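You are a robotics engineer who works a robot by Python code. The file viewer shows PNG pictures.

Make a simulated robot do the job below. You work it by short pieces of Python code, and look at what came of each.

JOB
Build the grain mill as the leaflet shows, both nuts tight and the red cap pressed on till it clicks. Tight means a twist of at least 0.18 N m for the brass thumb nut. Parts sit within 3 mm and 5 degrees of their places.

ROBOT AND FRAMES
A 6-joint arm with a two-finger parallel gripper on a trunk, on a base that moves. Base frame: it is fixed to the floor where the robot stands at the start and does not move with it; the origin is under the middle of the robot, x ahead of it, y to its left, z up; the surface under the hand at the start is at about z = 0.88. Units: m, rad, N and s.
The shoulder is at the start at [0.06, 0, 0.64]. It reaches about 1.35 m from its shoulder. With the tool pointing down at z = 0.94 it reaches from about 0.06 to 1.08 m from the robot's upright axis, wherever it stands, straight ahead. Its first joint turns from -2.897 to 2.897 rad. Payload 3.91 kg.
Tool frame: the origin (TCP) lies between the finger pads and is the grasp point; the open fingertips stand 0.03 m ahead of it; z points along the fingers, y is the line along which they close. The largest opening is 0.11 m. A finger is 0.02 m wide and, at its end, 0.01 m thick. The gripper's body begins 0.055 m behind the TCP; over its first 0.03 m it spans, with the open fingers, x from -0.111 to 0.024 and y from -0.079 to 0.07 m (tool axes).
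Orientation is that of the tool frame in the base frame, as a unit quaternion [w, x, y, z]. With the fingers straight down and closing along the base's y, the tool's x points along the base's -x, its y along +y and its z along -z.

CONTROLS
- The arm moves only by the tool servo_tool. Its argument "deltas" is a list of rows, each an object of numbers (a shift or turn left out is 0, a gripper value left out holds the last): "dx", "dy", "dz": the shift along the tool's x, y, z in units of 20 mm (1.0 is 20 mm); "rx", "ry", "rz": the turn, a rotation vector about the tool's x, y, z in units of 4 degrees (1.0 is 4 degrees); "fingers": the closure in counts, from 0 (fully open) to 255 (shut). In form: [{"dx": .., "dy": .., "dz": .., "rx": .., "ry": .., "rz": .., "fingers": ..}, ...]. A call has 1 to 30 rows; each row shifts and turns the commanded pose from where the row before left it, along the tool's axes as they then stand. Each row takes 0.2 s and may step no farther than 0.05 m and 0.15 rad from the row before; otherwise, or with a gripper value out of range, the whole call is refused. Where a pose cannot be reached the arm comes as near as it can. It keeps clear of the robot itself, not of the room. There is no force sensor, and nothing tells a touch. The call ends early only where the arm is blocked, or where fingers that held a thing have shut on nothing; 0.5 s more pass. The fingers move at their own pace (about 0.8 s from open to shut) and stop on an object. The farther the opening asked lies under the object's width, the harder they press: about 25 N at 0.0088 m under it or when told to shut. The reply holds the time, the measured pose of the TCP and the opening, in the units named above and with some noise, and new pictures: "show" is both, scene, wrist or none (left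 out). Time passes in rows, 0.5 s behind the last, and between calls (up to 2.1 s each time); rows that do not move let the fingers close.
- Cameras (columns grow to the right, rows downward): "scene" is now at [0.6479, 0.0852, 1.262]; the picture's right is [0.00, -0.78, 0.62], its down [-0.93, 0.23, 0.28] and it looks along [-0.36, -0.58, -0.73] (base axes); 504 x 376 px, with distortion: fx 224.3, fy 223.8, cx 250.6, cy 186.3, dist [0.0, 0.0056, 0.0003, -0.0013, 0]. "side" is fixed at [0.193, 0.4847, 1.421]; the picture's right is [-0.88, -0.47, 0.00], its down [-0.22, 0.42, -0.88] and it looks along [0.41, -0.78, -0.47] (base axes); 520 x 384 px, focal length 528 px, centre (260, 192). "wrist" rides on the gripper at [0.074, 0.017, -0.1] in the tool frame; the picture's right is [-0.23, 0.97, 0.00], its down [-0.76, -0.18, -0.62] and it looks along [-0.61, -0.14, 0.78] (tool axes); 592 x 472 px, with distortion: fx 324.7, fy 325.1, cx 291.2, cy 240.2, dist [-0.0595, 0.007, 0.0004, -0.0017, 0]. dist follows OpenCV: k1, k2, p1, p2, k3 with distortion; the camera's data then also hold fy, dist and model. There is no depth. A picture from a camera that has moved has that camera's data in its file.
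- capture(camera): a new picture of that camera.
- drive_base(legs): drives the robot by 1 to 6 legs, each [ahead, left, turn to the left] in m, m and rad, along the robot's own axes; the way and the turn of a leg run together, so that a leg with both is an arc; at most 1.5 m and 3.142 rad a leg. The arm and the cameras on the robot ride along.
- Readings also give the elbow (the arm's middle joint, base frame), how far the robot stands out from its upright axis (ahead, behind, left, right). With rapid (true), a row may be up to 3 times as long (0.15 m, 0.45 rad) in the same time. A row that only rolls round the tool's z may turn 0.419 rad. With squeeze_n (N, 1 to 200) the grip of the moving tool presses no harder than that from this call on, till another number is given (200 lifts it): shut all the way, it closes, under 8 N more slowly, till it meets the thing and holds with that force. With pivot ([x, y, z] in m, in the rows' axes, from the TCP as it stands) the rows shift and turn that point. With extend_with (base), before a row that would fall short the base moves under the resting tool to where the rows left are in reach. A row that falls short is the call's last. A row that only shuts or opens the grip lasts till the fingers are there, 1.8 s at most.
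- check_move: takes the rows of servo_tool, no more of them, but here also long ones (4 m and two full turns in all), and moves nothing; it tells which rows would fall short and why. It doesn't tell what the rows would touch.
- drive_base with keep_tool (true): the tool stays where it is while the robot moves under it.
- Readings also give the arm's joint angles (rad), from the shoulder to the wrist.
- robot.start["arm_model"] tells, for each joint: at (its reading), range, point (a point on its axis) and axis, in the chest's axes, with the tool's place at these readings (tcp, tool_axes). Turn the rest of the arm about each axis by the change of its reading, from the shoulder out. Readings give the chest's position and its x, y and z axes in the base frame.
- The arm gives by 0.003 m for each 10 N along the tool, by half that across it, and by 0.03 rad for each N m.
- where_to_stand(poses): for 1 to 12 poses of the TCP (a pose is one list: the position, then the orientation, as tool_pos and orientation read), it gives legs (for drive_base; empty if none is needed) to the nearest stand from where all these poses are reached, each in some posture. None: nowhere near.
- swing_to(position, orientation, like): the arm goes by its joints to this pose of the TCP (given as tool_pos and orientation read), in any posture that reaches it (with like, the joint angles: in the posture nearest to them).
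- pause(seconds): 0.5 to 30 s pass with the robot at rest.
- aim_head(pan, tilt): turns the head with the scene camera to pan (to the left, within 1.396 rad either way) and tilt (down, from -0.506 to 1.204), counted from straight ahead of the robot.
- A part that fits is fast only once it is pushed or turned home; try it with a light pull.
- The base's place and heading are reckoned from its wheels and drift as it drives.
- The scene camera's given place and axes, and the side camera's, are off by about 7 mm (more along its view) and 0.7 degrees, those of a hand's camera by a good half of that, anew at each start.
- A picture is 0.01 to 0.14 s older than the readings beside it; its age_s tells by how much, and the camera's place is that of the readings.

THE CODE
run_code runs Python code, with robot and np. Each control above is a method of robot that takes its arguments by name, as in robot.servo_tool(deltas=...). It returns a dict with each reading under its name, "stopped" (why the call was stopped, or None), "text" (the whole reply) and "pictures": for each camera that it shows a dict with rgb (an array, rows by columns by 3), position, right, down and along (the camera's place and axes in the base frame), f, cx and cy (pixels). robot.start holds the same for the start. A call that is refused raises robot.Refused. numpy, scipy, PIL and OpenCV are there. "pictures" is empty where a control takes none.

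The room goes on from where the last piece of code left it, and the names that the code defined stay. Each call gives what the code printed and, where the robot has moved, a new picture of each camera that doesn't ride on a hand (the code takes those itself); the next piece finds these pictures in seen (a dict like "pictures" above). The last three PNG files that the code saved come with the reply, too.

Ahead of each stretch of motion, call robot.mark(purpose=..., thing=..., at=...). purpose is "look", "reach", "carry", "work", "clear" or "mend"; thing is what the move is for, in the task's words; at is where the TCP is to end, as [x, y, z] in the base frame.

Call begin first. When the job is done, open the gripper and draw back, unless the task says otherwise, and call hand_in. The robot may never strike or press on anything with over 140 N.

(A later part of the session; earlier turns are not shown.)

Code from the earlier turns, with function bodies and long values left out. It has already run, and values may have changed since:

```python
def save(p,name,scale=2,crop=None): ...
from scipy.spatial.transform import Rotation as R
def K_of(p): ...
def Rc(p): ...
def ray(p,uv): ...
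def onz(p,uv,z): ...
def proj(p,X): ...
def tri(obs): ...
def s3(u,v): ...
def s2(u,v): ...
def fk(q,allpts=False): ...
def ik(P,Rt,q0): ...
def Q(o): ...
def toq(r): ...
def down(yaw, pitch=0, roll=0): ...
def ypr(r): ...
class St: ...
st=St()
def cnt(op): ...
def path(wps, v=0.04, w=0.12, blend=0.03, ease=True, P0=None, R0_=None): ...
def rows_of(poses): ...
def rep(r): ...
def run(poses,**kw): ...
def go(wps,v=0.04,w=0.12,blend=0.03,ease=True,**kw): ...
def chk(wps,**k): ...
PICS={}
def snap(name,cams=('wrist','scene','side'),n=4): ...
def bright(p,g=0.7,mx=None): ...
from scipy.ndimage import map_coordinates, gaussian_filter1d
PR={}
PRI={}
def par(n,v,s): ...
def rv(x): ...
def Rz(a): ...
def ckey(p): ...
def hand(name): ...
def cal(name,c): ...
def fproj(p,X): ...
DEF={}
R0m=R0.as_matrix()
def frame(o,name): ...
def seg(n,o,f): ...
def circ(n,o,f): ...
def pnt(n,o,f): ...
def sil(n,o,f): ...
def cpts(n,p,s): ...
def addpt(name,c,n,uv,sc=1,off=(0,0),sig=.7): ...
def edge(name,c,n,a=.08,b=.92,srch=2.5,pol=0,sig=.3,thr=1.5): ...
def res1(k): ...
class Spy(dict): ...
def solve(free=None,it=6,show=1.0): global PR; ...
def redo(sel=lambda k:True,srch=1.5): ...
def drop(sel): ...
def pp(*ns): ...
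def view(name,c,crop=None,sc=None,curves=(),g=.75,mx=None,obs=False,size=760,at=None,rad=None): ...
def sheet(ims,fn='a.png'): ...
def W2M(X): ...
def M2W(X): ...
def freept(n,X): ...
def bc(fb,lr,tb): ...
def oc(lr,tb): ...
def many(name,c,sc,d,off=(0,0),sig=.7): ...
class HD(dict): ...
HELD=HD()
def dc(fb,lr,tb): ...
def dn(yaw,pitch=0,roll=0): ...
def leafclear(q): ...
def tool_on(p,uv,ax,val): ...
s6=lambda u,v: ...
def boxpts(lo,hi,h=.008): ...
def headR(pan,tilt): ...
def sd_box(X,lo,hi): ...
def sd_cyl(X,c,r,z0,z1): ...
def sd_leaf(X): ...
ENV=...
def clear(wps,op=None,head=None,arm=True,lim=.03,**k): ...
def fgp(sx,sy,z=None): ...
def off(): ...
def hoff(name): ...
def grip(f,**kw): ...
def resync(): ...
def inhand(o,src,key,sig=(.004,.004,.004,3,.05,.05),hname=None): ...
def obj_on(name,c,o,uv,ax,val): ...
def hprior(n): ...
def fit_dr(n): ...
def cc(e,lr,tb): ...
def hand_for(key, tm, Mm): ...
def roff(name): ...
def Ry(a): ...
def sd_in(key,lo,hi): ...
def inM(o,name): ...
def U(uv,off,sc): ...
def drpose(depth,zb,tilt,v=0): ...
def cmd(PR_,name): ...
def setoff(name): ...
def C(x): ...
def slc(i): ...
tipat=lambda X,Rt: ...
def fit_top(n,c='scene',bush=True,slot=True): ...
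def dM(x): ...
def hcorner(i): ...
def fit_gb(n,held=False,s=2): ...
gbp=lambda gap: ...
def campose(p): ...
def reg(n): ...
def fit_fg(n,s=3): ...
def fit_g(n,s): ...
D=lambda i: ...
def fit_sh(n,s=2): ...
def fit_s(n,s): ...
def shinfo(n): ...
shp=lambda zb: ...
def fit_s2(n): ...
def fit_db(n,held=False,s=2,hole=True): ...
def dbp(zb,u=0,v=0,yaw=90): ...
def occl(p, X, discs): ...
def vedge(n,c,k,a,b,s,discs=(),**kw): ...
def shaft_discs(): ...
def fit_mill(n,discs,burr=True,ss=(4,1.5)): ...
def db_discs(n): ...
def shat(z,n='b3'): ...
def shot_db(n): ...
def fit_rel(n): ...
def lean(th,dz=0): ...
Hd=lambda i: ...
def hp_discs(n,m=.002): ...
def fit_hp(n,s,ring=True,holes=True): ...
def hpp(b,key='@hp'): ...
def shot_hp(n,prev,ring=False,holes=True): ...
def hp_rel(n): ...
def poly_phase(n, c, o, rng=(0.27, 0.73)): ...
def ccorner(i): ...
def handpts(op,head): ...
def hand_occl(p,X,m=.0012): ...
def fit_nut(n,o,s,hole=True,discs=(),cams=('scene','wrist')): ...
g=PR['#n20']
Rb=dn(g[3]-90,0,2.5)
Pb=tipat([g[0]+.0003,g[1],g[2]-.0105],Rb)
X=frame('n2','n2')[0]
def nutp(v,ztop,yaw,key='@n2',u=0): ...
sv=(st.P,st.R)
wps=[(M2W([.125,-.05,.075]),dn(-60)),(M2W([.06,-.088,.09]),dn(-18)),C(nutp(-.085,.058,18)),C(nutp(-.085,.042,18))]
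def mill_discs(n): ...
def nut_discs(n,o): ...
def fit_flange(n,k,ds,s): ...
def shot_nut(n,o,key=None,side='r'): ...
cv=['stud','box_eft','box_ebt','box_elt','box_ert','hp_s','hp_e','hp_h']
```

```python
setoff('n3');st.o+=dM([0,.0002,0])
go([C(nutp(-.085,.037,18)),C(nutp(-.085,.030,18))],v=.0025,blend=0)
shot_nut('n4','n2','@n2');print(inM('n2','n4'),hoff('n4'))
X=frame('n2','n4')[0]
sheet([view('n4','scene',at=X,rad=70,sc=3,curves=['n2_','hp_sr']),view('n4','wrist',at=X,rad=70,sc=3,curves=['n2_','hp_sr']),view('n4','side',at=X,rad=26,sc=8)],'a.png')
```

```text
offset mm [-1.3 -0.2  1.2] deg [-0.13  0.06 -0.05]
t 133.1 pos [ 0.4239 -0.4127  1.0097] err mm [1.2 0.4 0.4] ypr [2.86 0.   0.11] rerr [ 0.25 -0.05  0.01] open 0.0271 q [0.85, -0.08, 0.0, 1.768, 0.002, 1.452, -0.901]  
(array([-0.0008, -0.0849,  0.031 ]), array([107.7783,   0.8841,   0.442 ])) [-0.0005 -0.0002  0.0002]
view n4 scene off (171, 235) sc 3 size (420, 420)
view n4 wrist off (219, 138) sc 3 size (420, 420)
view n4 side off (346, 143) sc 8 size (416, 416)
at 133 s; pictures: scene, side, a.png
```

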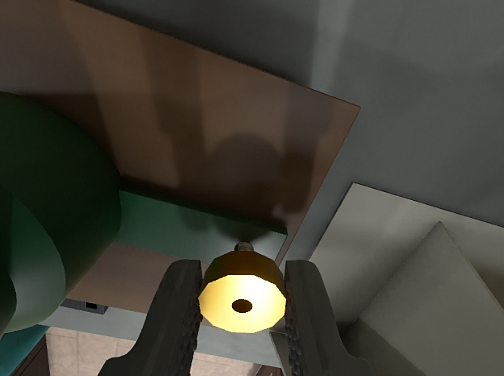

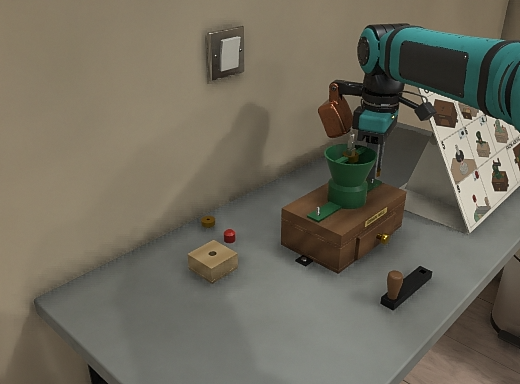

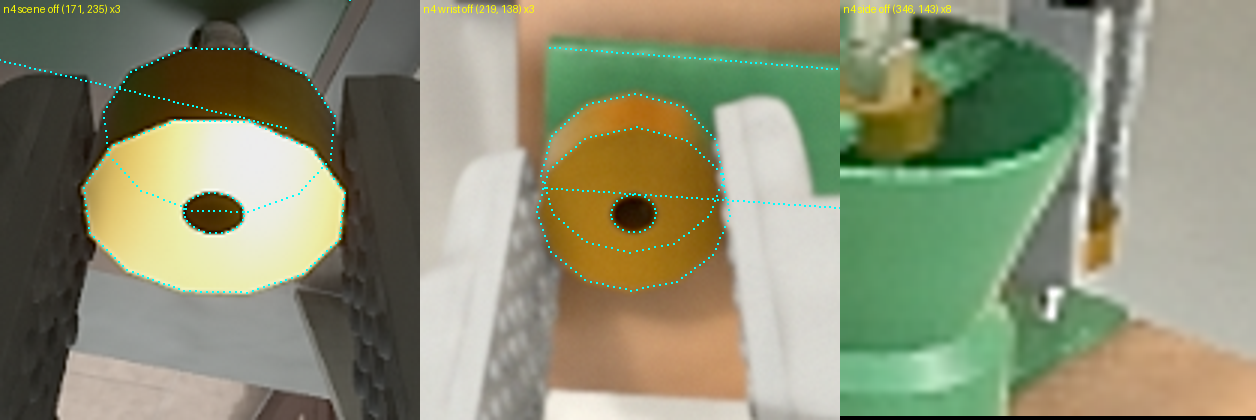

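```python
st.o+=dM([.0005,0,0])
def turn(v,y0,y1,z0,z1,key,w=.14,**kw):
    n=max(2,int(abs(y1-y0)/10)+1)
    return go([C(nutp(v,z0+(z1-z0)*s,y0+(y1-y0)*s,key)) for s in np.linspace(0,1,n+1)[1:]],v=.01,w=w,blend=0,**kw)
robot.mark(purpose='work',thing='brass thumb nut',at=nutp(-.085,.028,-72)[0].tolist())
turn(-.085,18,-72,.029,.027,'@n2')
shot_nut('n5','n2','@n2');print(inM('n2','n5'),hoff('n5'))
X=frame('n2','n5')[0]
sheet([view('n5','scene',at=X,rad=70,sc=3,curves=['n2_','hp_sr']),view('n5','wrist',at=X,rad=70,sc=3,curves=['n2_','hp_sr']),view('n5','side',at=X,rad=26,sc=8)],'a.png')
```

```text
t 136.2 pos [ 0.4249 -0.4124  1.0052] err mm [ 2.2  1.2 -1.1] ypr [-87.25   0.16  -0.  ] rerr [-0.03 -0.06 -0.1 ] open 0.0271 q [0.848, -0.08, 0.0, 1.777, 0.0, 1.44, 0.674]  
(array([ 0.0004, -0.0844,  0.0271]), array([17.6821,  0.9744,  0.2694])) [-0.0012 -0.0007  0.0011]
view n5 scene off (171, 238) sc 3 size (420, 420)
view n5 wrist off (219, 138) sc 3 size (420, 420)
view n5 side off (346, 144) sc 8 size (416, 416)
at 136 s; pictures: scene, side, a.png
```

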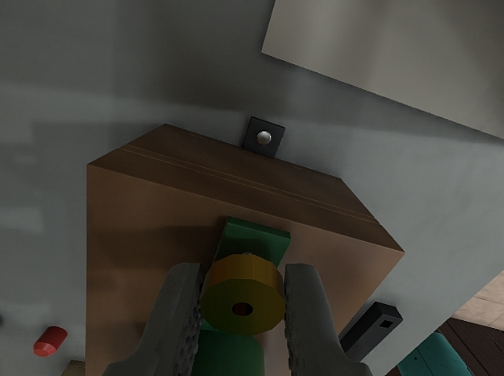

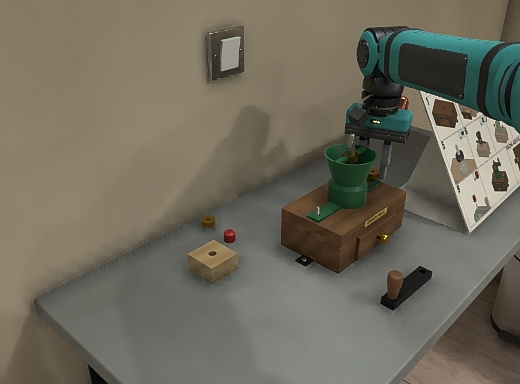

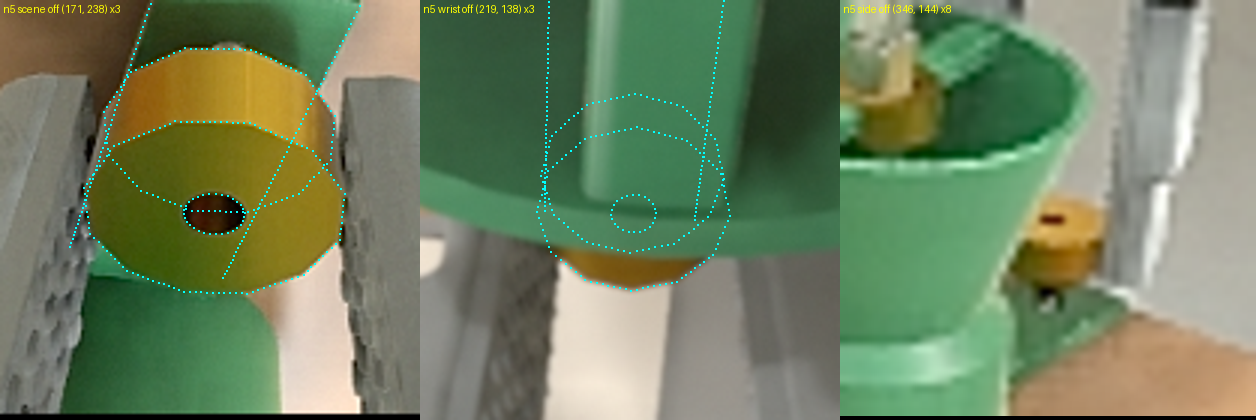

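```python
drop(lambda k:k[0]=='n5' and k[1]=='wrist' and k[2].startswith('n2_'))
def shot_nut(n,o,key=None,side='r'):
    a=snap(n);reg(n);fit_fg(n);solve(free=['s_'+n],show=20)
    if key:
        k2='@'+o+'_'+n;par(k2,PR[key],[.001,.0002,.002,.5,.01,.02]);HELD[(o,n)]=k2
        for s in (3,1.5): fit_nut(n,o,s,False,hp_discs(n,.003));solve(free=['s_'+n,k2],show=20)
    fit_mill(n,mill_discs(n)+nut_discs(n,o),False)
go([C(nutp(-.085,.0215,-72))],v=.002)
shot_nut('n6','n2','@n2');print(inM('n2','n6'),hoff('n6'),PR['@n2_n6'])
def shown(n,o,side='r'):
    X=frame(o,n)[0];sheet([view(n,'scene',at=X,rad=70,sc=3,curves=[o+'_','hp_s'+side]),view(n,'wrist',at=X,rad=70,sc=3,curves=[o+'_','hp_s'+side]),view(n,'side',at=X,rad=26,sc=8)],'a.png')
shown('n6','n2')
```

```text
t 137.1 pos [ 0.4237 -0.4126  1.0026] err mm [1.  1.  1.8] ypr [-87.16   0.16  -0.  ] rerr [-0.03 -0.06 -0.01] open 0.0271 q [0.848, -0.08, 0.0, 1.782, -0.002, 1.436, 0.672]  
(array([-0.0003, -0.0849,  0.0244]), array([17.7818,  0.1731, -0.1567])) [-0.0006 -0.0006 -0.0021] [-0.0002 -0.     -0.0205 89.7925 -0.0026  0.0006]
view n6 scene off (172, 238) sc 3 size (420, 420)
view n6 wrist off (219, 138) sc 3 size (420, 420)
view n6 side off (346, 146) sc 8 size (416, 416)
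at 137 s; pictures: scene, side, a.png
```

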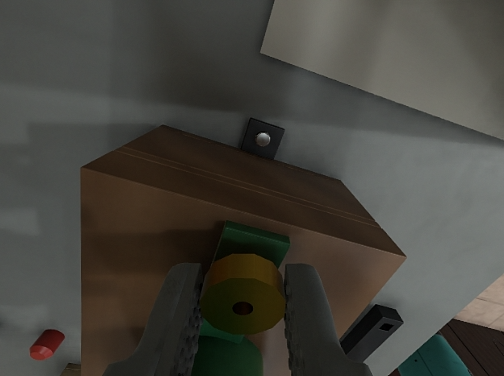

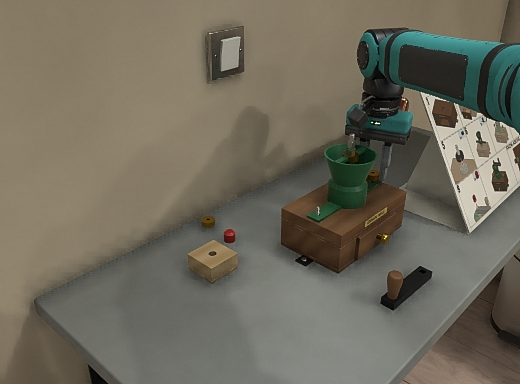

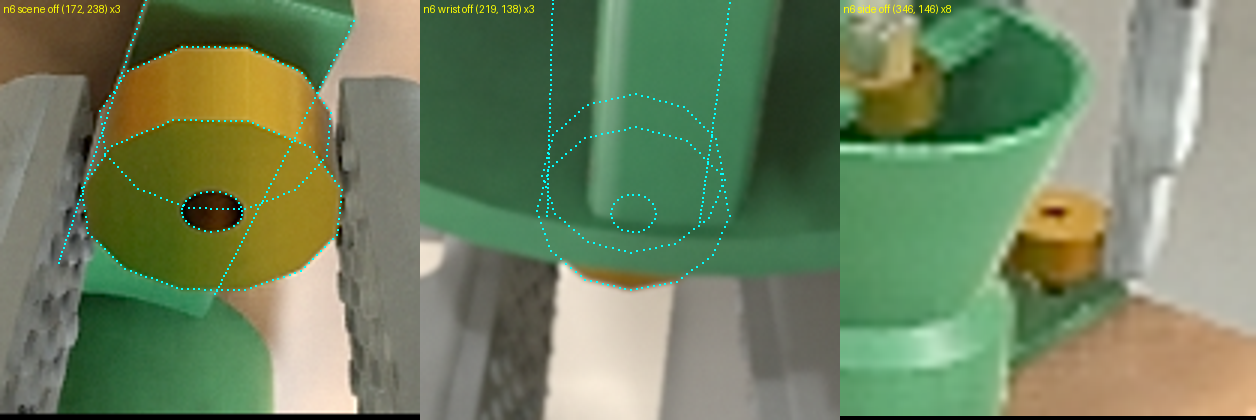

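```python
def rows_of(poses):
    P,Rt=st.P,st.R;rows=[];f0=st.f
    for p,r,f in poses:
        d=Rt.inv().apply(p-P)/0.02;a=np.degrees((Rt.inv()*r).as_rotvec())/4
        row={k:float(x) for k,x in zip(('dx','dy','dz','rx','ry','rz'),np.r_[d,a]) if abs(x)>1e-7}
        if abs(f-f0)>1e-6: row['fingers']=float(f)
        rows.append(row or dict(dx=0.));P,Rt,f0=p,r,f
    return rows
def rollp(P,Rt,f,deg,step):
    # deg>0: clockwise seen from above (about the tool's z)
    n=int(np.ceil(abs(np.radians(deg))/step+1));wt=np.ones(n);wt[0]=wt[-1]=.5
    return [(P,Rt*R.from_euler('z',deg*s,degrees=True),f) for s in np.cumsum(wt)/wt.sum()]
par('@nc',[0,0,-.0215,90,0,0],1e-6);PR['@nc2']=PR['@nc'].copy();PRI['@nc2']=PRI['@nc']
def stroke(v,zt,deg=90,press=.002,op=.034,step=.26,**kw):
    Pc=M2W([0,v,zt+.0215])+st.o;f=cnt(op)
    run([(Pc,st.R,st.f),(Pc,st.R,f)]+rollp(Pc,st.R,f,-deg,.4))
    Pd=Pc-[0,0,press]
    return run([(Pc,st.R,255.),(Pd,st.R,255.)]+rollp(Pd,st.R,255.,deg,step),**kw)
robot.mark(purpose='work',thing='brass thumb nut',at=M2W([0,-.085,.044]).tolist())
stroke(-.085,.0238)
shot_nut('n7','n2','@nc');print(inM('n2','n7'),hoff('n7'),PR['@n2_n7'],np.degrees(roff('n7').as_rotvec()));shown('n7','n2')
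```

```text
t 139.5 pos [ 0.4235 -0.4122  1.0039] err mm [ 0.7  1.  -0.6] ypr [ 2.86 -0.12 -0.23] rerr [-0.1   0.05  0.01] open 0.034 q [0.846, -0.082, 0.0, 1.782, -0.002, 1.435, -0.897]  
t 142.2 pos [ 0.4228 -0.4138  1.0033] err mm [ 0.  -0.6  0.8] ypr [-86.92   0.4   -0.25] rerr [-0.28  0.18  0.23] open 0.0271 q [0.846, -0.08, 0.0, 1.78, -0.009, 1.436, 0.672]  
(array([-0.0002, -0.085 ,  0.0243]), array([18.2162,  0.0805, -0.3913])) [-0.0007  0.     -0.001 ] [-0.0004 -0.     -0.0213 89.9681  0.0035  0.0003] [ 0.29   -0.2046 -0.2958]
view n7 scene off (172, 236) sc 3 size (420, 420)
view n7 wrist off (219, 137) sc 3 size (420, 420)
view n7 side off (346, 146) sc 8 size (416, 416)
at 142 s; pictures: scene, side, a.png
```

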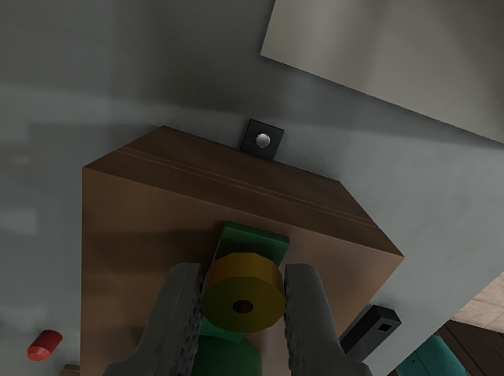

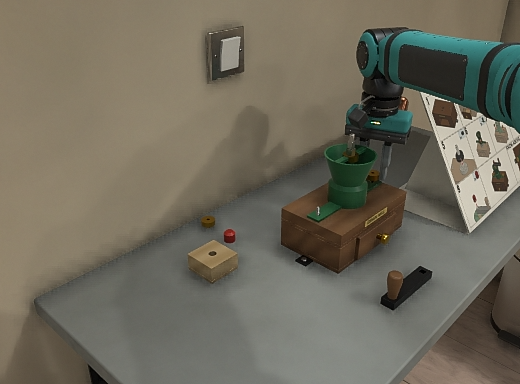

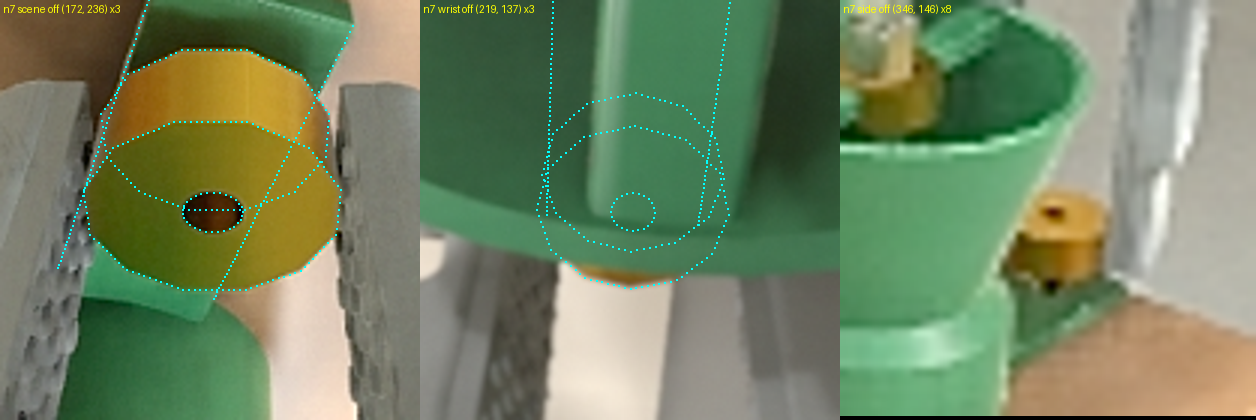

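```python
def side_h(n,v):
    p=PICS[n]['side'];u=fproj(p,M2W([[0,v,.018]]))[0];x0,y0=int(u[0])-10,int(u[1])-10;I=p['rgbf'][y0:y0+21,x0:x0+21];m=np.clip((I[...,0]-I[...,2])/(I[...,0]+I[...,2]+10)-.36,0,.15)
    return float((m.sum(1)*np.arange(21)).sum()/m.sum()+y0)
def rep_nut(n,o,v):
    m=inM(o,n);print('>>',n,'nut',np.round(m[0]*1000,2),np.round(m[1],2),'in hand',PR['@%s_%s'%(o,n)][:4],'off',np.round(hoff(n)*1000,1),'yaw lag',round(-np.degrees(roff(n).as_rotvec())[2],2),'side',round(side_h(n,v),2));return m[0][2]
print([round(side_h(n,-.085),2) for n in ('n5','n6','n7')])
zt=.0243;k=7
for i in range(3):
    r=stroke(-.085,zt-.0003);k+=1;n='n%d'%k
    shot_nut(n,'n2','@nc');zt=rep_nut(n,'n2',-.085)
    if r['opening']>.0273 or not .017<zt<.026: break
shown(n,'n2')
```

```text
[174.72, 176.05, 175.98]
t 144.3 pos [ 0.4239 -0.4115  1.0033] err mm [ 1.1  1.7 -1.4] ypr [ 3.09 -0.23 -0.11] rerr [0.01 0.17 0.24] open 0.0341 q [0.846, -0.08, 0.0, 1.78, -0.002, 1.44, -0.901]  
t 147.0 pos [ 0.4228 -0.4132  1.0026] err mm [ 0.  -0.  -0.1] ypr [-86.92   0.48  -0.18] rerr [-0.36  0.09  0.23] open 0.0269 q [0.845, -0.082, 0.0, 1.782, -0.009, 1.433, 0.67]  
>> n8 nut [ -0.16 -85.02  24.04] [18.24  0.01 -0.52] in hand [-0.0005 -0.     -0.0217 89.9595] off [-0.7  0.1 -1. ] yaw lag 0.33 side 176.01
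t 149.0 pos [ 0.4248 -0.4124  1.004 ] err mm [ 2.   0.8 -0.4] ypr [ 2.86 -0.35 -0.22] rerr [-0.1   0.28  0.01] open 0.0337 q [0.846, -0.08, 0.0, 1.778, -0.003, 1.44, -0.895]  
t 151.7 pos [ 0.4243 -0.412   1.0041] err mm [1.5 1.2 1.7] ypr [-86.84   0.4   -0.09] rerr [-0.27  0.02  0.31] open 0.027 q [0.848, -0.08, 0.0, 1.78, -0.005, 1.435, 0.668]  
>> n9 nut [ -0.06 -84.95  23.74] [18.26  0.09 -0.54] in hand [-0.0008 -0.     -0.022  90.0263] off [-0.8  0.4 -1.3] yaw lag 0.28 side 176.22
t 154.1 pos [ 0.425  -0.412   1.0028] err mm [ 2.2  1.2 -1.3] ypr [ 2.86 -0.12 -0.11] rerr [0.02 0.06 0.01] open 0.034 q [0.846, -0.082, 0.0, 1.782, -0.002, 1.436, -0.897]  
t 156.8 pos [ 0.4232 -0.4132  1.0023] err mm [ 0.4 -0.   0.2] ypr [-87.08   0.16  -0.17] rerr [-0.03  0.1   0.07] open 0.0271 q [0.848, -0.08, 0.0, 1.78, -0.005, 1.438, 0.672]  
>> n10 nut [ -0.28 -84.97  23.48] [18.12  0.01 -0.32] in hand [-0.0002 -0.     -0.0218 90.076 ] off [-0.6 -0.2 -1.1] yaw lag 0.09 side 176.35
view n10 scene off (172, 234) sc 3 size (420, 420)
view n10 wrist off (219, 137) sc 3 size (420, 420)
view n10 side off (346, 146) sc 8 size (416, 416)
at 157 s; pictures: scene, side, a.png
```

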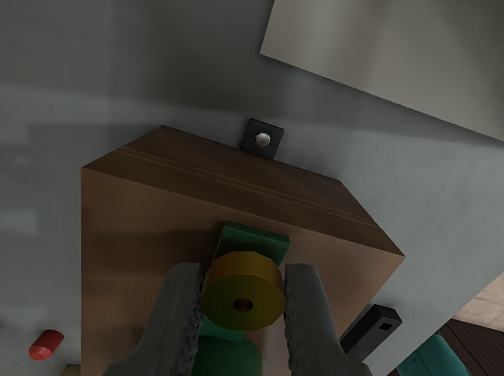

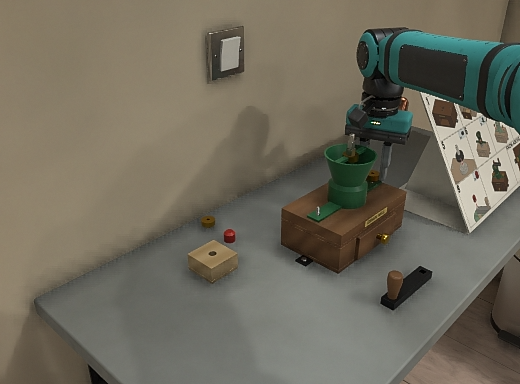

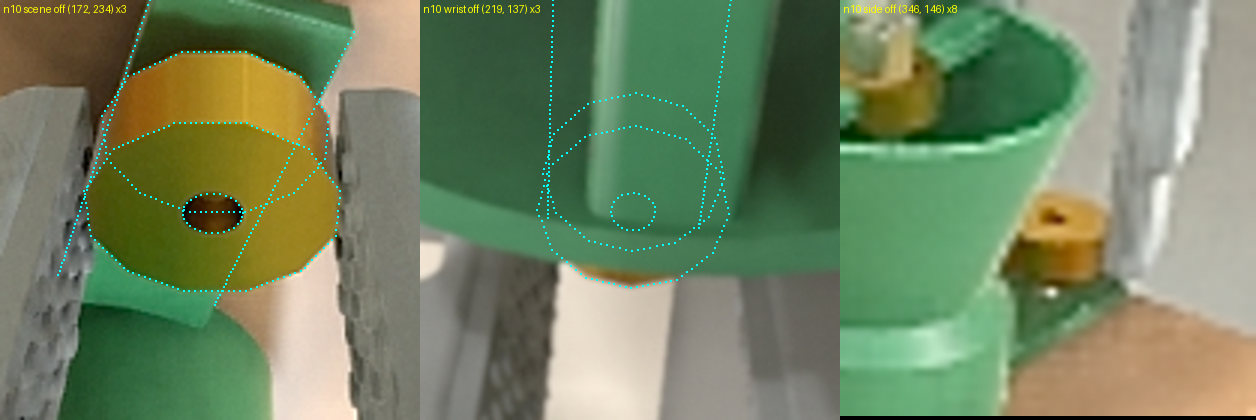

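```python
import io,contextlib
def stroke(v,zt,deg=90,op=.034,step=.3,sq=12):
    Pc=M2W([0,v,max(zt+.0213,.041)])+st.o;f=cnt(op)
    with contextlib.redirect_stdout(io.StringIO()) as b:
        try:
            back=rollp(st.P,st.R,f,-deg,.4)
            run([(st.P,st.R,f)]+back+[(Pc,back[-1][1],f)])
            r=run([(Pc,st.R,255.)]+rollp(Pc,st.R,255.,deg,step),squeeze_n=sq)
        except RuntimeError: r=None
    if r is None: print(b.getvalue());raise RuntimeError('stopped')
    print('t',r['clock'],'open',r['opening'],'q7',r['joint angles'][6],end=' ');return r
st.o=np.array([-.0008,0,.0006])
for i in range(9):
    r=stroke(-.085,zt-.0002);k+=1;n='n%d'%k;z0=zt
    shot_nut(n,'n2','@nc');zt=rep_nut(n,'n2',-.085)
    if r['opening']>.02745 or not .017<zt<.026 or -np.degrees(roff(n).as_rotvec())[2]>.6: break
shown(n,'n2')
```

```text
t 161.3 open 0.0272 q7 0.668 >> n11 nut [ -0.23 -84.97  23.31] [18.34  0.1  -0.42] in hand [-0.0001 -0.0001 -0.021  90.0228] off [-0.8 -0.1  0.8] yaw lag 0.37 side 176.44
t 166.0 open 0.0273 q7 0.668 >> n12 nut [ -0.28 -85.09  23.13] [18.58 -0.13 -0.26] in hand [-0.0004 -0.     -0.0202 90.2382] off [-0.6  0.3  1.7] yaw lag 0.39 side 176.6
t 170.8 open 0.0272 q7 0.667 >> n13 nut [ -0.29 -85.05  22.86] [19.14 -0.13 -0.26] in hand [ 0.0003 -0.     -0.0207 90.8052] off [-0.5 -0.4  1.2] yaw lag 0.39 side 176.66
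t 175.6 open 0.027 q7 0.677 >> n14 nut [ -0.22 -85.27  22.83] [18.18 -0.11 -0.35] in hand [ 0.0012 -0.0001 -0.0205 90.4504] off [-0.6 -1.1  1.3] yaw lag -0.22 side 176.83
t 180.3 open 0.0263 q7 0.677 >> n15 nut [ -0.19 -85.32  22.59] [17.47 -0.07 -0.2 ] in hand [ 0.0011  0.     -0.0207 89.764 ] off [-0.5 -0.9  1.2] yaw lag -0.25 side 176.99
t 185.2 open 0.0254 q7 0.677 large residuals [(('n16', 'scene', 'fg_tp'), 0.9)]
>> n16 nut [ -0.16 -85.34  22.34] [17.13 -0.03 -0.21] in hand [-0.0008 -0.     -0.0209 89.4356] off [-0.6  1.   1.1] yaw lag -0.25 side 177.02
t 189.7 open 0.0255 q7 0.672 large residuals [(('n17', 'scene', 'fg_tp'), 0.5)]
>> n17 nut [ -0.12 -85.24  21.97] [17.57  0.03 -0.12] in hand [-0.0004 -0.     -0.0205 89.5656] off [-0.7  0.5  1.5] yaw lag 0.05 side 177.18
t 194.3 open 0.0256 q7 0.679 large residuals [(('n18', 'scene', 'fg_tp'), 0.7)]
>> n18 nut [  0.32 -86.57  19.54] [17.68  0.09 -0.59] in hand [ 0.0003  0.     -0.0225 89.9454] off [-0.7  1.1  1.6] yaw lag -0.22 side 177.39
t 198.8 open 0.0254 q7 0.672 large residuals [(('n19', 'scene', 'fg_tp'), 0.6)]
>> n19 nut [  0.11 -85.4   18.86] [18.11  0.17 -0.28] in hand [ 0.     -0.     -0.0216 89.9949] off [-0.9  0.3  1.1] yaw lag 0.16 side 177.26
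view n19 scene off (172, 234) sc 3 size (420, 420)
view n19 wrist off (219, 137) sc 3 size (420, 420)
view n19 side off (345, 148) sc 8 size (416, 416)
at 199 s; pictures: scene, side, a.png
```

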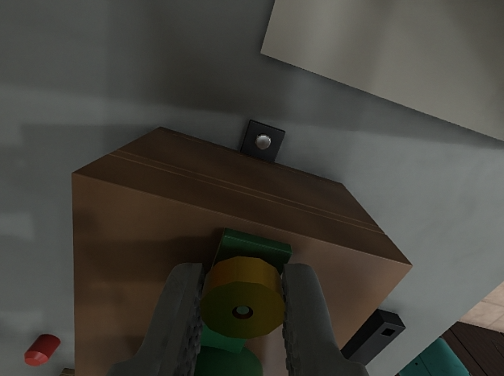

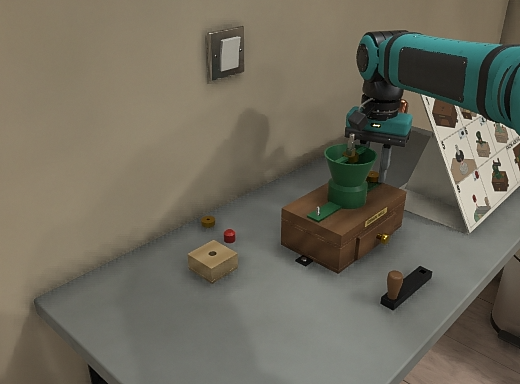

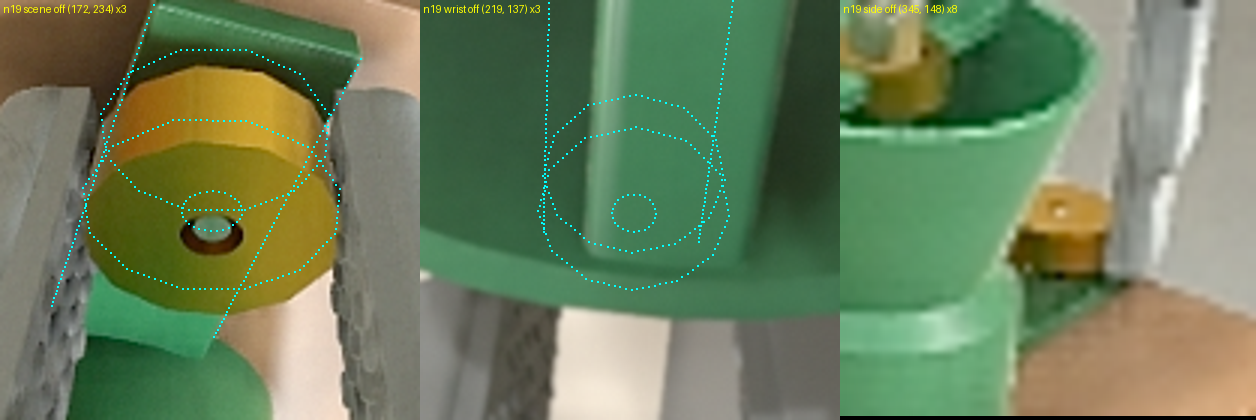

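```python
def nut_score(n,o,c='scene'):
    p=PICS[n][c]
    if 'gm' not in p:
        from scipy.ndimage import gaussian_gradient_magnitude as ggm
        p['gm']=np.sqrt(np.sqrt(sum(ggm(p['rgbf'][...,k],.8)**2 for k in range(3))))
    X=np.concatenate([cpts(o+'_t%d'%i,p,np.linspace(0,1,6)[:-1]) for i in range(12)]+[cpts(o+'_h',p,np.linspace(0,1,20))]);u=fproj(p,X[~hand_occl(p,X)])
    return map_coordinates(p['gm'],[u[:,1],u[:,0]],order=1).mean()
def refit_nut(n,o,v):
    drop(lambda k:k[0]==n and k[2].startswith(o+'_'));PR.pop('@%s_%s'%(o,n),0)
    k='#%s_%s'%(o,n);par(k,[-.0002,v,.022,0,0,0],[.0003,.0001,.005,15,.002,.002]);HELD[(o,n)]=k;best=(0,)
    for z in np.arange(.018,.026,.0003):
        for y in range(0,30,3):
            PR[k][2:4]=z,y;best=max(best,(nut_score(n,o),z,y))
    PR[k][2:4]=PRI[k][0][2:4]=best[1:]
    for s in (2,1.2): fit_nut(n,o,s,False,hp_discs(n,.003));solve(free=[k],show=20)
    hy=ypr(R.from_matrix(hand(n)[1]))[0]-PR['p_box'][3]
    print('>>',n,'nut',np.round(PR[k][:3]*1000,2),'phase %.1f'%(PR[k][3]%30),'vs hand %.1f'%((PR[k][3]-hy+15)%30-15),'open',PICS[n]['scene']['op'],'hand',np.round(W2M(hand(n)[0])*1000,1),'yaw %.2f'%hy)
    return PR[k][2],PR[k][3]
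for i in range(6,20): refit_nut('n%d'%i,'n2',-.085)
sheet([view('n%d'%i,'scene',(185,245,300,350),sc=3) for i in (13,14,15,17,19)],'a.png')
```

```text
>> n6 nut [ -0.28 -84.93  24.47] phase 17.9 vs hand -0.1 open 0.0271 hand [ -0.2 -85.   44.9] yaw -72.01
>> n7 nut [ -0.25 -84.92  24.22] phase 18.0 vs hand -0.2 open 0.0271 hand [ -0.  -85.2  45.6] yaw -71.75
>> n8 nut [ -0.2  -84.92  23.94] phase 18.0 vs hand -0.2 open 0.0269 hand [  0.  -85.3  45.7] yaw -71.72
>> n9 nut [ -0.1  -84.89  23.67] phase 18.3 vs hand 0.1 open 0.027 hand [  0.2 -85.5  45.7] yaw -71.77
>> n10 nut [ -0.29 -84.93  23.45] phase 18.4 vs hand 0.4 open 0.0271 hand [ -0.2 -85.   45.3] yaw -71.95
>> n11 nut [ -0.25 -84.92  23.25] phase 18.5 vs hand 0.1 open 0.0272 hand [ -0.1 -84.9  44.4] yaw -71.68
>> n12 nut [ -0.32 -84.99  23.04] phase 19.8 vs hand 1.5 open 0.0273 hand [ -0.1 -85.4  43.3] yaw -71.66
>> n13 nut [ -0.33 -84.94  22.77] phase 24.0 vs hand 5.6 open 0.0272 hand [ -0.4 -84.7  43.6] yaw -71.66
>> n14 nut [ -0.32 -84.92  22.55] phase 0.0 vs hand 12.3 open 0.027 hand [ -0.5 -84.   43.3] yaw -72.27
>> n15 nut [ -0.29 -84.94  22.31] phase 5.1 vs hand -12.6 open 0.0263 hand [ -0.5 -84.2  43.3] yaw -72.29
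>> n16 nut [ -0.31 -84.96  22.04] phase 9.0 vs hand -8.7 open 0.0254 hand [  0.1 -86.   43.2] yaw -72.30
>> n17 nut [ -0.24 -84.95  21.77] phase 9.2 vs hand -8.8 open 0.0255 hand [  0.1 -85.5  42.5] yaw -71.99
>> n18 nut [ -0.24 -84.95  21.54] phase 9.9 vs hand -7.9 open 0.0256 hand [  0.2 -86.1  42.1] yaw -72.27
>> n19 nut [ -0.16 -84.93  21.25] phase 9.7 vs hand -8.5 open 0.0254 hand [  0.1 -85.2  40.5] yaw -71.89
view n13 scene off (185, 245) sc 3 size (345, 315)
view n14 scene off (185, 245) sc 3 size (345, 315)
view n15 scene off (185, 245) sc 3 size (345, 315)
view n17 scene off (185, 245) sc 3 size (345, 315)
view n19 scene off (185, 245) sc 3 size (345, 315)
at 199 s; pictures: a.png
```

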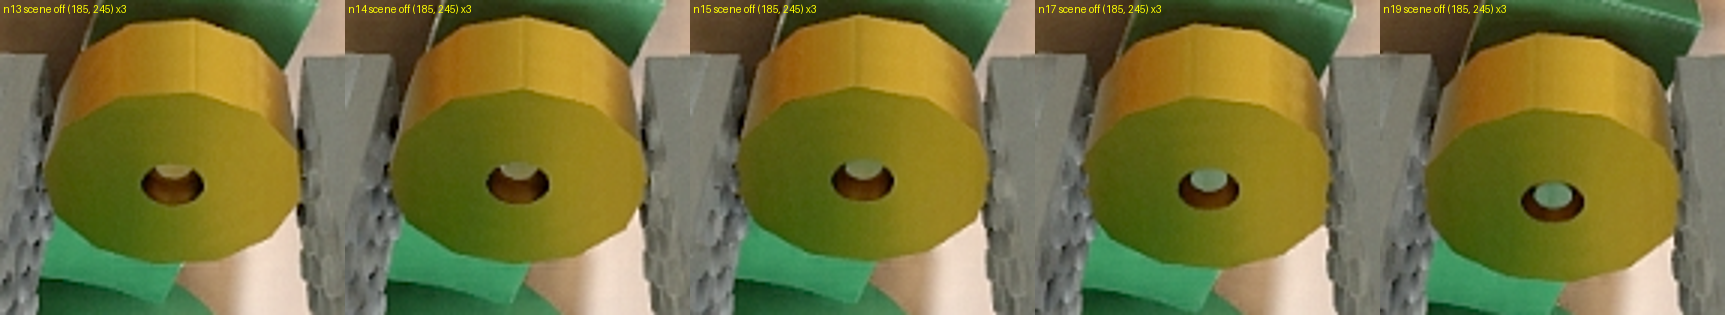

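```python
def shot_on(n,o,v):
    a=snap(n);reg(n);fit_fg(n);solve(free=['s_'+n],show=20)
    with contextlib.redirect_stdout(io.StringIO()): fit_mill(n,mill_discs(n)+[(M2W([0,v,z]),.016) for z in (.011,.017,.024)],False)
    z,ph=refit_nut(n,o,v);hy=ypr(R.from_matrix(hand(n)[1]))[0]-PR['p_box'][3];lag=-np.degrees(roff(n).as_rotvec())[2];print('    lag %.2f'%lag)
    return z,(ph-hy+15)%30-15,lag
zt=.02125;rel=-8.5
for i in range(8):
    r=stroke(-.085,zt+.0003);k+=1;n='n%d'%k;z0,rel0=zt,rel
    zt,rel,lag=shot_on(n,'n2',-.085)
    if z0-zt<.00015 or abs(rel-rel0)>2.5 or lag>.6 or r['opening']>.026: break
shown(n,'n2')
```

```text
t 203.9 open 0.0256 q7 0.67 >> n20 nut [ -0.15 -84.93  21.03] phase 10.0 vs hand -8.2 open 0.0256 hand [  0.4 -85.9  42.2] yaw -71.78
    lag 0.27
t 208.6 open 0.0255 q7 0.677 >> n21 nut [ -0.26 -84.96  20.78] phase 9.7 vs hand -8.2 open 0.0255 hand [  0.1 -85.6  41.6] yaw -72.15
    lag -0.10
t 213.3 open 0.0257 q7 0.67 >> n22 nut [ -0.14 -84.95  20.51] phase 9.8 vs hand -8.3 open 0.0257 hand [  0.1 -85.1  41.3] yaw -71.89
    lag 0.16
t 218.3 open 0.0255 q7 0.675 >> n23 nut [ -0.21 -84.97  20.45] phase 24.1 vs hand 6.1 open 0.0255 hand [ -0.1 -84.3  41.6] yaw -71.95
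    lag 0.10
view n23 scene off (172, 233) sc 3 size (420, 420)
view n23 wrist off (219, 139) sc 3 size (420, 420)
view n23 side off (346, 148) sc 8 size (416, 416)
at 218 s; pictures: scene, side, a.png
```

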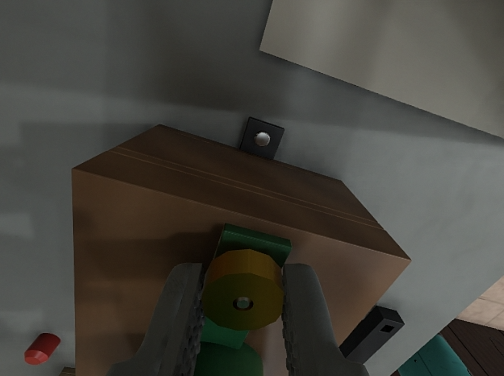

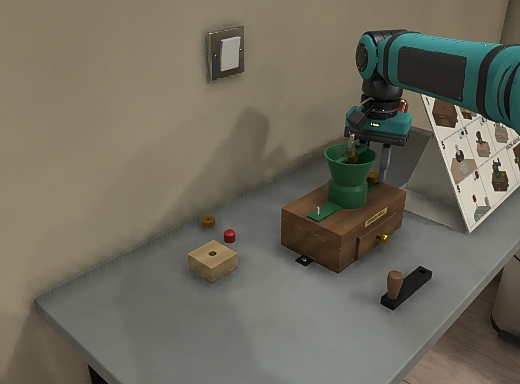

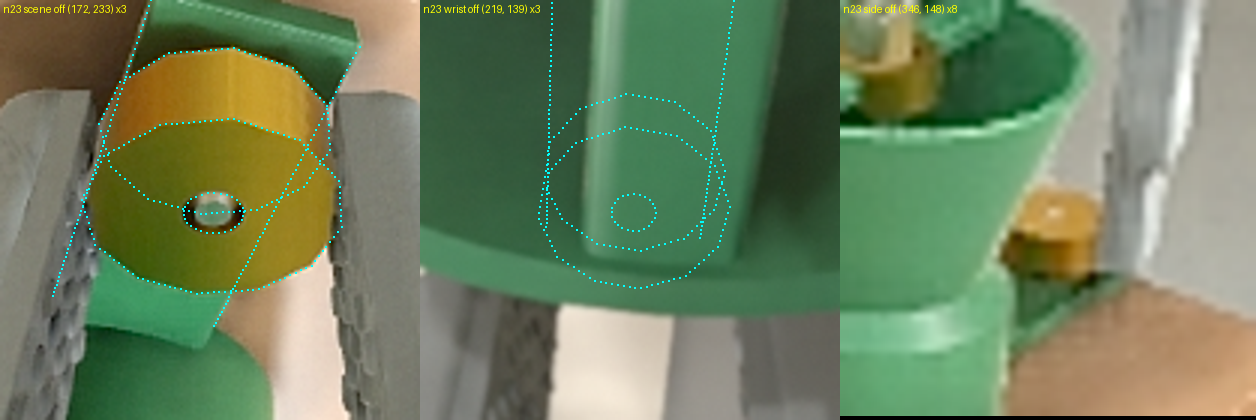

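```python
def twist(deg,sq=25):
    m=max(2,int(np.ceil(abs(deg)/2.5)))
    return run([(st.P,st.R*R.from_euler('z',deg*(i+1)/m,degrees=True),255.) for i in range(m)],squeeze_n=sq)
twist(5);k+=1;n='n%d'%k
zt,rel,lag=shot_on(n,'n2',-.085)
```

```text
t 219.1 pos [ 0.4231 -0.4125  0.9998] err mm [ 0.4  0.6 -0.9] ypr [-91.3    0.    -0.32] rerr [0.14 0.27 0.85] open 0.0253 q [0.846, -0.079, 0.0, 1.785, -0.005, 1.433, 0.747]  
>> n24 nut [ -0.3  -84.94  20.47] phase 22.2 vs hand 8.4 open 0.0253 hand [ -0.1 -84.5  41.8] yaw -76.19
    lag 0.86
at 219 s; pictures: scene, side
```

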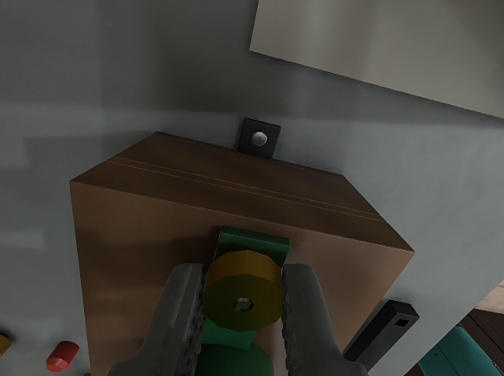

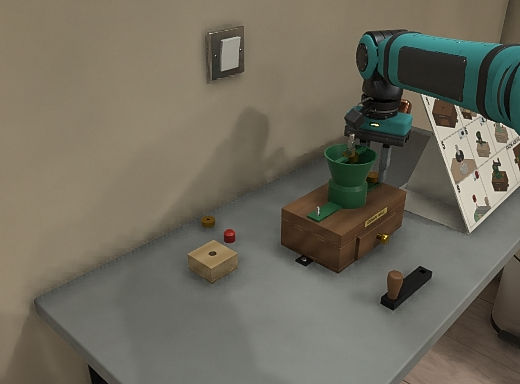

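```python
twist(4);k+=1;n='n%d'%k
zt,rel,lag=shot_on(n,'n2',-.085)
```

```text
t 219.8 pos [ 0.4231 -0.4123  0.9998] err mm [ 0.4  0.8 -0.9] ypr [-95.27   0.34  -0.31] rerr [-0.17  0.29  0.88] open 0.0253 q [0.846, -0.08, 0.0, 1.787, -0.007, 1.431, 0.817]  
>> n25 nut [ -0.31 -84.94  20.46] phase 18.9 vs hand 9.0 open 0.0253 hand [ -0.2 -84.3  41.8] yaw -80.10
    lag 0.95
at 220 s; pictures: scene, side
```

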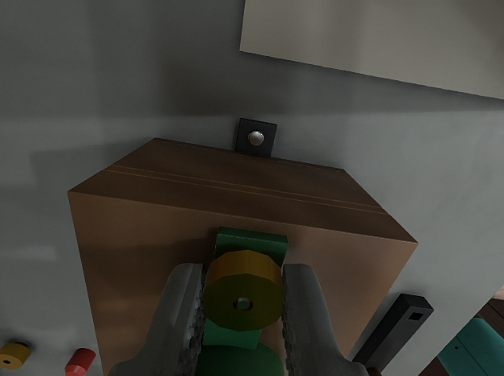

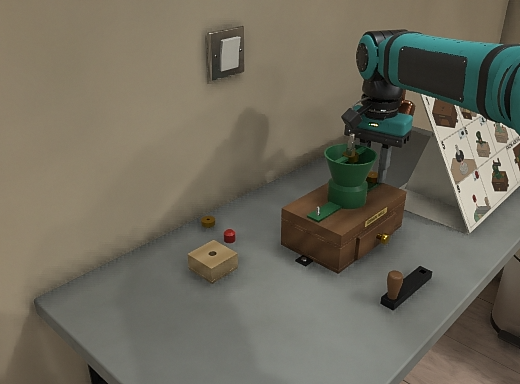

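```python
robot.mark(purpose='clear',thing='brass thumb nut',at=(st.P+[0,0,.05]).tolist())
grip(cnt(.036));k+=1;n='n%d'%k
zt,rel,lag=shot_on(n,'n2',-.085)
sheet([view(n,'side',at=M2W([0,-.085,.012]),rad=18,sc=12),view(n,'scene',(170,210,320,360),sc=3)],'a.png')
```

```text
t 220.4 pos [ 0.426  -0.4122  0.9995] err mm [ 3.3  0.9 -1.2] ypr [-95.75   0.39   0.26] rerr [-0.28 -0.28  0.4 ] open 0.0362 q [0.848, -0.082, 0.0, 1.789, 0.0, 1.426, 0.824]  
>> n26 nut [ -0.39 -84.95  20.47] phase 18.9 vs hand 9.6 open 0.0362 hand [  0.9 -83.7  41.2] yaw -80.69
    lag 0.36
view n26 side off (353, 159) sc 12 size (432, 432)
view n26 scene off (170, 210) sc 3 size (450, 450)
at 220 s; pictures: scene, side, a.png
```

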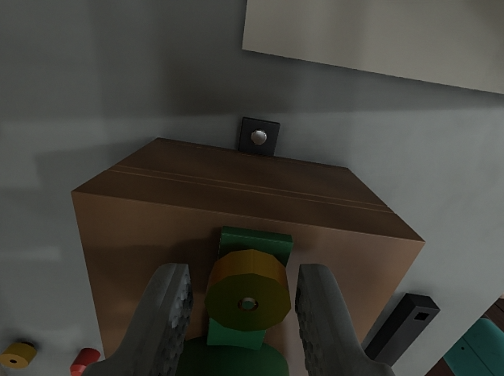

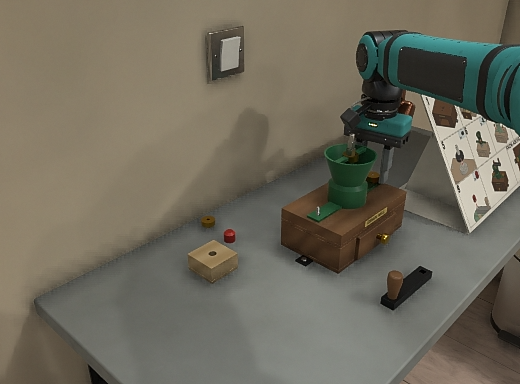

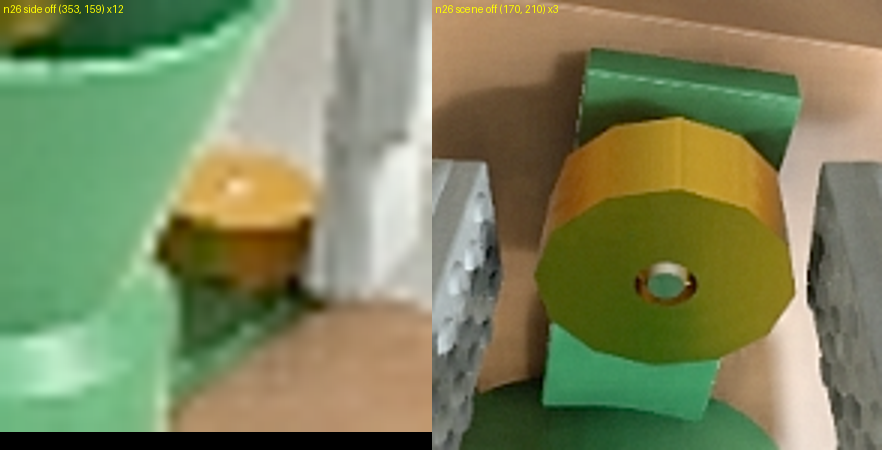

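```python
robot.mark(purpose='work',thing='brass thumb nut',at=st.P.tolist())
back=rollp(st.P,st.R,st.f,-47.5,.35);Pc=st.P+dM([-.0005,-.0005,.0003])
run(back+[(Pc,back[-1][1],st.f)])
run([(Pc,st.R,255.)]+rollp(Pc,st.R,255.,26,.08),squeeze_n=200);k+=1;n='n%d'%k
zt,rel,lag=shot_on(n,'n2',-.085)
```

```text
t 221.9 pos [ 0.4241 -0.4125  1.0004] err mm [ 2.   0.9 -0.6] ypr [-48.41  -0.     0.  ] rerr [ 0.13 -0.06  0.24] open 0.0362 q [0.848, -0.079, 0.0, 1.785, 0.0, 1.433, -0.003]  
t 224.2 pos [ 0.4242 -0.4121  0.9996] err mm [ 2.1  1.3 -1.4] ypr [-74.15   0.16  -0.02] rerr [-0.03 -0.08  0.5 ] open 0.027 q [0.848, -0.08, 0.0, 1.787, -0.002, 1.433, 0.447]  
>> n27 nut [ -0.2  -84.91  20.36] phase 10.1 vs hand 9.2 open 0.027 hand [ -0.4 -84.4  41.9] yaw -59.10
    lag 0.45
at 224 s; pictures: scene, side
```

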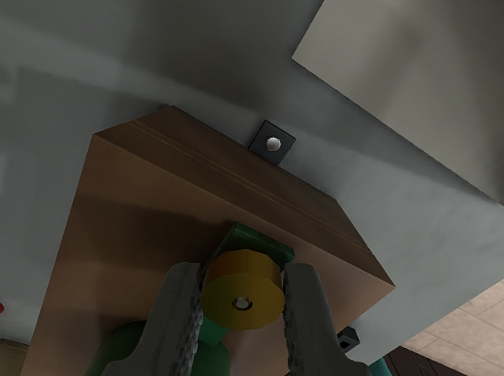

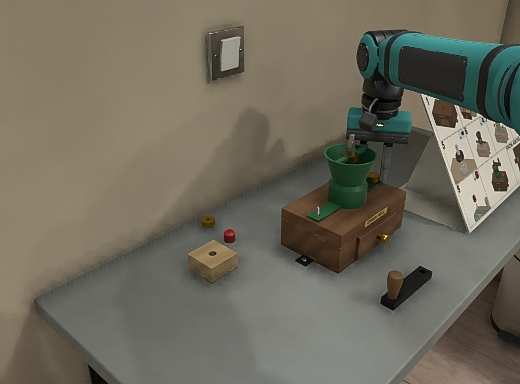

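```python
DEF['n2']='#n2_n27'
for n_ in ['start','over','stg','s5','s4','n1']: HELD[('n2',n_)]='#n20'
st.held=None;ENV['nutR']=lambda X:sd_cyl(X,[0,-.085],.014,0,.021)
g=PR['#n10'];sv=(st.P,st.R)
def at_pose(P,Rt,op,lim=.025,head=None):
    s=(st.P,st.R);st.P,st.R=P+[0,0,.001],Rt;clear([(P,Rt)],op=op,lim=lim,head=head);st.P,st.R=s
for th in (38,42,45):
    Rb=dn(0.7,th);Pb=tipat([g[0]+.0035,g[1],-.0772+.002+.01*np.sin(np.radians(th))],Rb);print(th);at_pose(Pb,Rb,.04)
for yw in (0,-20,-40):
    Rt=dn(yw,42);print(yw);at_pose(tipat([.0035,.085,.018],Rt),Rt,.036)
```

```text
38
{('finger', 'table'): (0.0018, 0.0), ('head', 'wall'): (0.0111, 0.0)}
forearm axis-leaflet 0.326 qmin [ 0.39 -0.07  0.    2.02  0.17  0.54 -0.26] qmax [ 0.39 -0.07  0.    2.02  0.17  0.54 -0.26]
42
{('finger', 'table'): (0.0018, 0.0), ('head', 'wall'): (0.0181, 0.0)}
forearm axis-leaflet 0.325 qmin [ 0.4  -0.08  0.    2.06  0.22  0.45 -0.31] qmax [ 0.4  -0.08  0.    2.06  0.22  0.45 -0.31]
45
{('finger', 'table'): (0.0018, 0.0), ('body', 'block'): (0.0222, 0.0), ('cam', 'block'): (0.0238, 0.0), ('head', 'wall'): (0.0234, 0.0)}
forearm axis-leaflet 0.325 qmin [ 0.4  -0.09  0.    2.08  0.28  0.39 -0.36] qmax [ 0.4  -0.09  0.    2.08  0.28  0.39 -0.36]
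0
{('finger', 'box'): (0.0113, 0.0), ('finger', 'studs'): (0.014, 0.0), ('finger', 'hopper'): (0.0068, 0.0), ('body', 'hopper'): (0.0039, 0.0), ('head', 'hopper'): (0.0197, 0.0)}
forearm axis-leaflet 0.274 qmin [ 0.68 -0.45  0.    2.18  0.4   0.76 -0.62] qmax [ 0.68 -0.45  0.    2.18  0.4   0.76 -0.62]
-20
{('finger', 'box'): (0.0113, 0.0), ('finger', 'studs'): (0.0128, 0.0), ('finger', 'hopper'): (0.0068, 0.0), ('body', 'hopper'): (0.0239, 0.0)}
forearm axis-leaflet 0.321 qmin [ 0.51 -0.46  0.    2.19 -0.11  0.68  0.16] qmax [ 0.51 -0.46  0.    2.19 -0.11  0.68  0.16]
-40
{('finger', 'box'): (0.0113, 0.0), ('finger', 'studs'): (0.0118, 0.0), ('finger', 'hopper'): (0.0069, 0.0)}
forearm axis-leaflet 0.359 qmin [ 0.36 -0.43  0.    2.17 -0.54  0.84  0.85] qmax [ 0.36 -0.43  0.    2.17 -0.54  0.84  0.85]
at 224 s; pictures: none, as the robot has not moved
```

```python
th=39;Rb=dn(0.7,th);Pb=tipat([g[0]+.0035,g[1],-.0772+.0022+.01*np.sin(np.radians(th))],Rb);st.o=np.array([-.0015,0,.0008]);st.ro=R.identity()
wps=[(st.P+[0,0,.05],),(M2W([.07,-.03,.145]),dn(-45,6)),(M2W([.10,.13,.12]),dn(-8,30),cnt(.042)),C((Pb+dM([-.03,0,.07]),Rb)),C((Pb+dM([-.012,0,.024]),Rb))]
clear(wps+[(Pb,)],op=.04,lim=.025,blend=.035)
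robot.mark(purpose='clear',thing='brass thumb nut',at=(st.P+[0,0,.05]).tolist())
grip(cnt(.036))
robot.mark(purpose='reach',thing='second brass thumb nut',at=Pb.tolist())
go(wps,v=[.025,.04,.04,.035,.018],blend=.035)
a=snap('m1');reg('m1');X=frame('n1','m1')[0]
sheet([view('m1','scene',at=X,rad=50,sc=5,curves=['n1_']),view('m1','wrist',at=X,rad=50,sc=5,curves=['n1_']),view('m1','side',at=X+[0,0,.06],rad=83,sc=3)],'a.png')
```

```text
{('finger', 'table'): (0.002, 0.97), ('finger', 'box'): (0.0204, 0.0), ('finger', 'studs'): (0.0146, 0.0), ('finger', 'hopper'): (0.0125, 0.14), ('finger', 'nutR'): (0.0046, 0.0), ('body', 'hopper'): (0.0152, 0.0), ('cam', 'shaft'): (0.02, 0.0), ('head', 'wall'): (0.0129, 0.97)}
forearm axis-leaflet 0.106 qmin [ 0.39 -0.21  0.    1.6  -0.03  0.52 -0.27] qmax [ 0.85 -0.06  0.    2.03  0.18  1.52  0.46]
t 224.7 pos [ 0.4245 -0.4128  0.9989] err mm [ 2.4  0.6 -2.1] ypr [-74.79   0.07  -0.09] rerr [ 0.04  0.01 -0.15] open 0.0358 q [0.848, -0.079, 0.0, 1.785, -0.002, 1.433, 0.456]  
t 229.0 pos [ 0.6619 -0.2294  0.9373] err mm [ 2.9  1.7 -0.1] ypr [-14.37  38.99  -0.03] rerr [-0.02  0.01  0.01] open 0.0421 q [0.393, -0.112, 0.0, 2.016, 0.168, 0.565, -0.253]  
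view m1 scene off (200, 203) sc 5 size (500, 500)
view m1 wrist off (232, 116) sc 5 size (500, 500)
view m1 side off (123, 108) sc 3 size (498, 498)
at 229 s; pictures: scene, side, a.png
```

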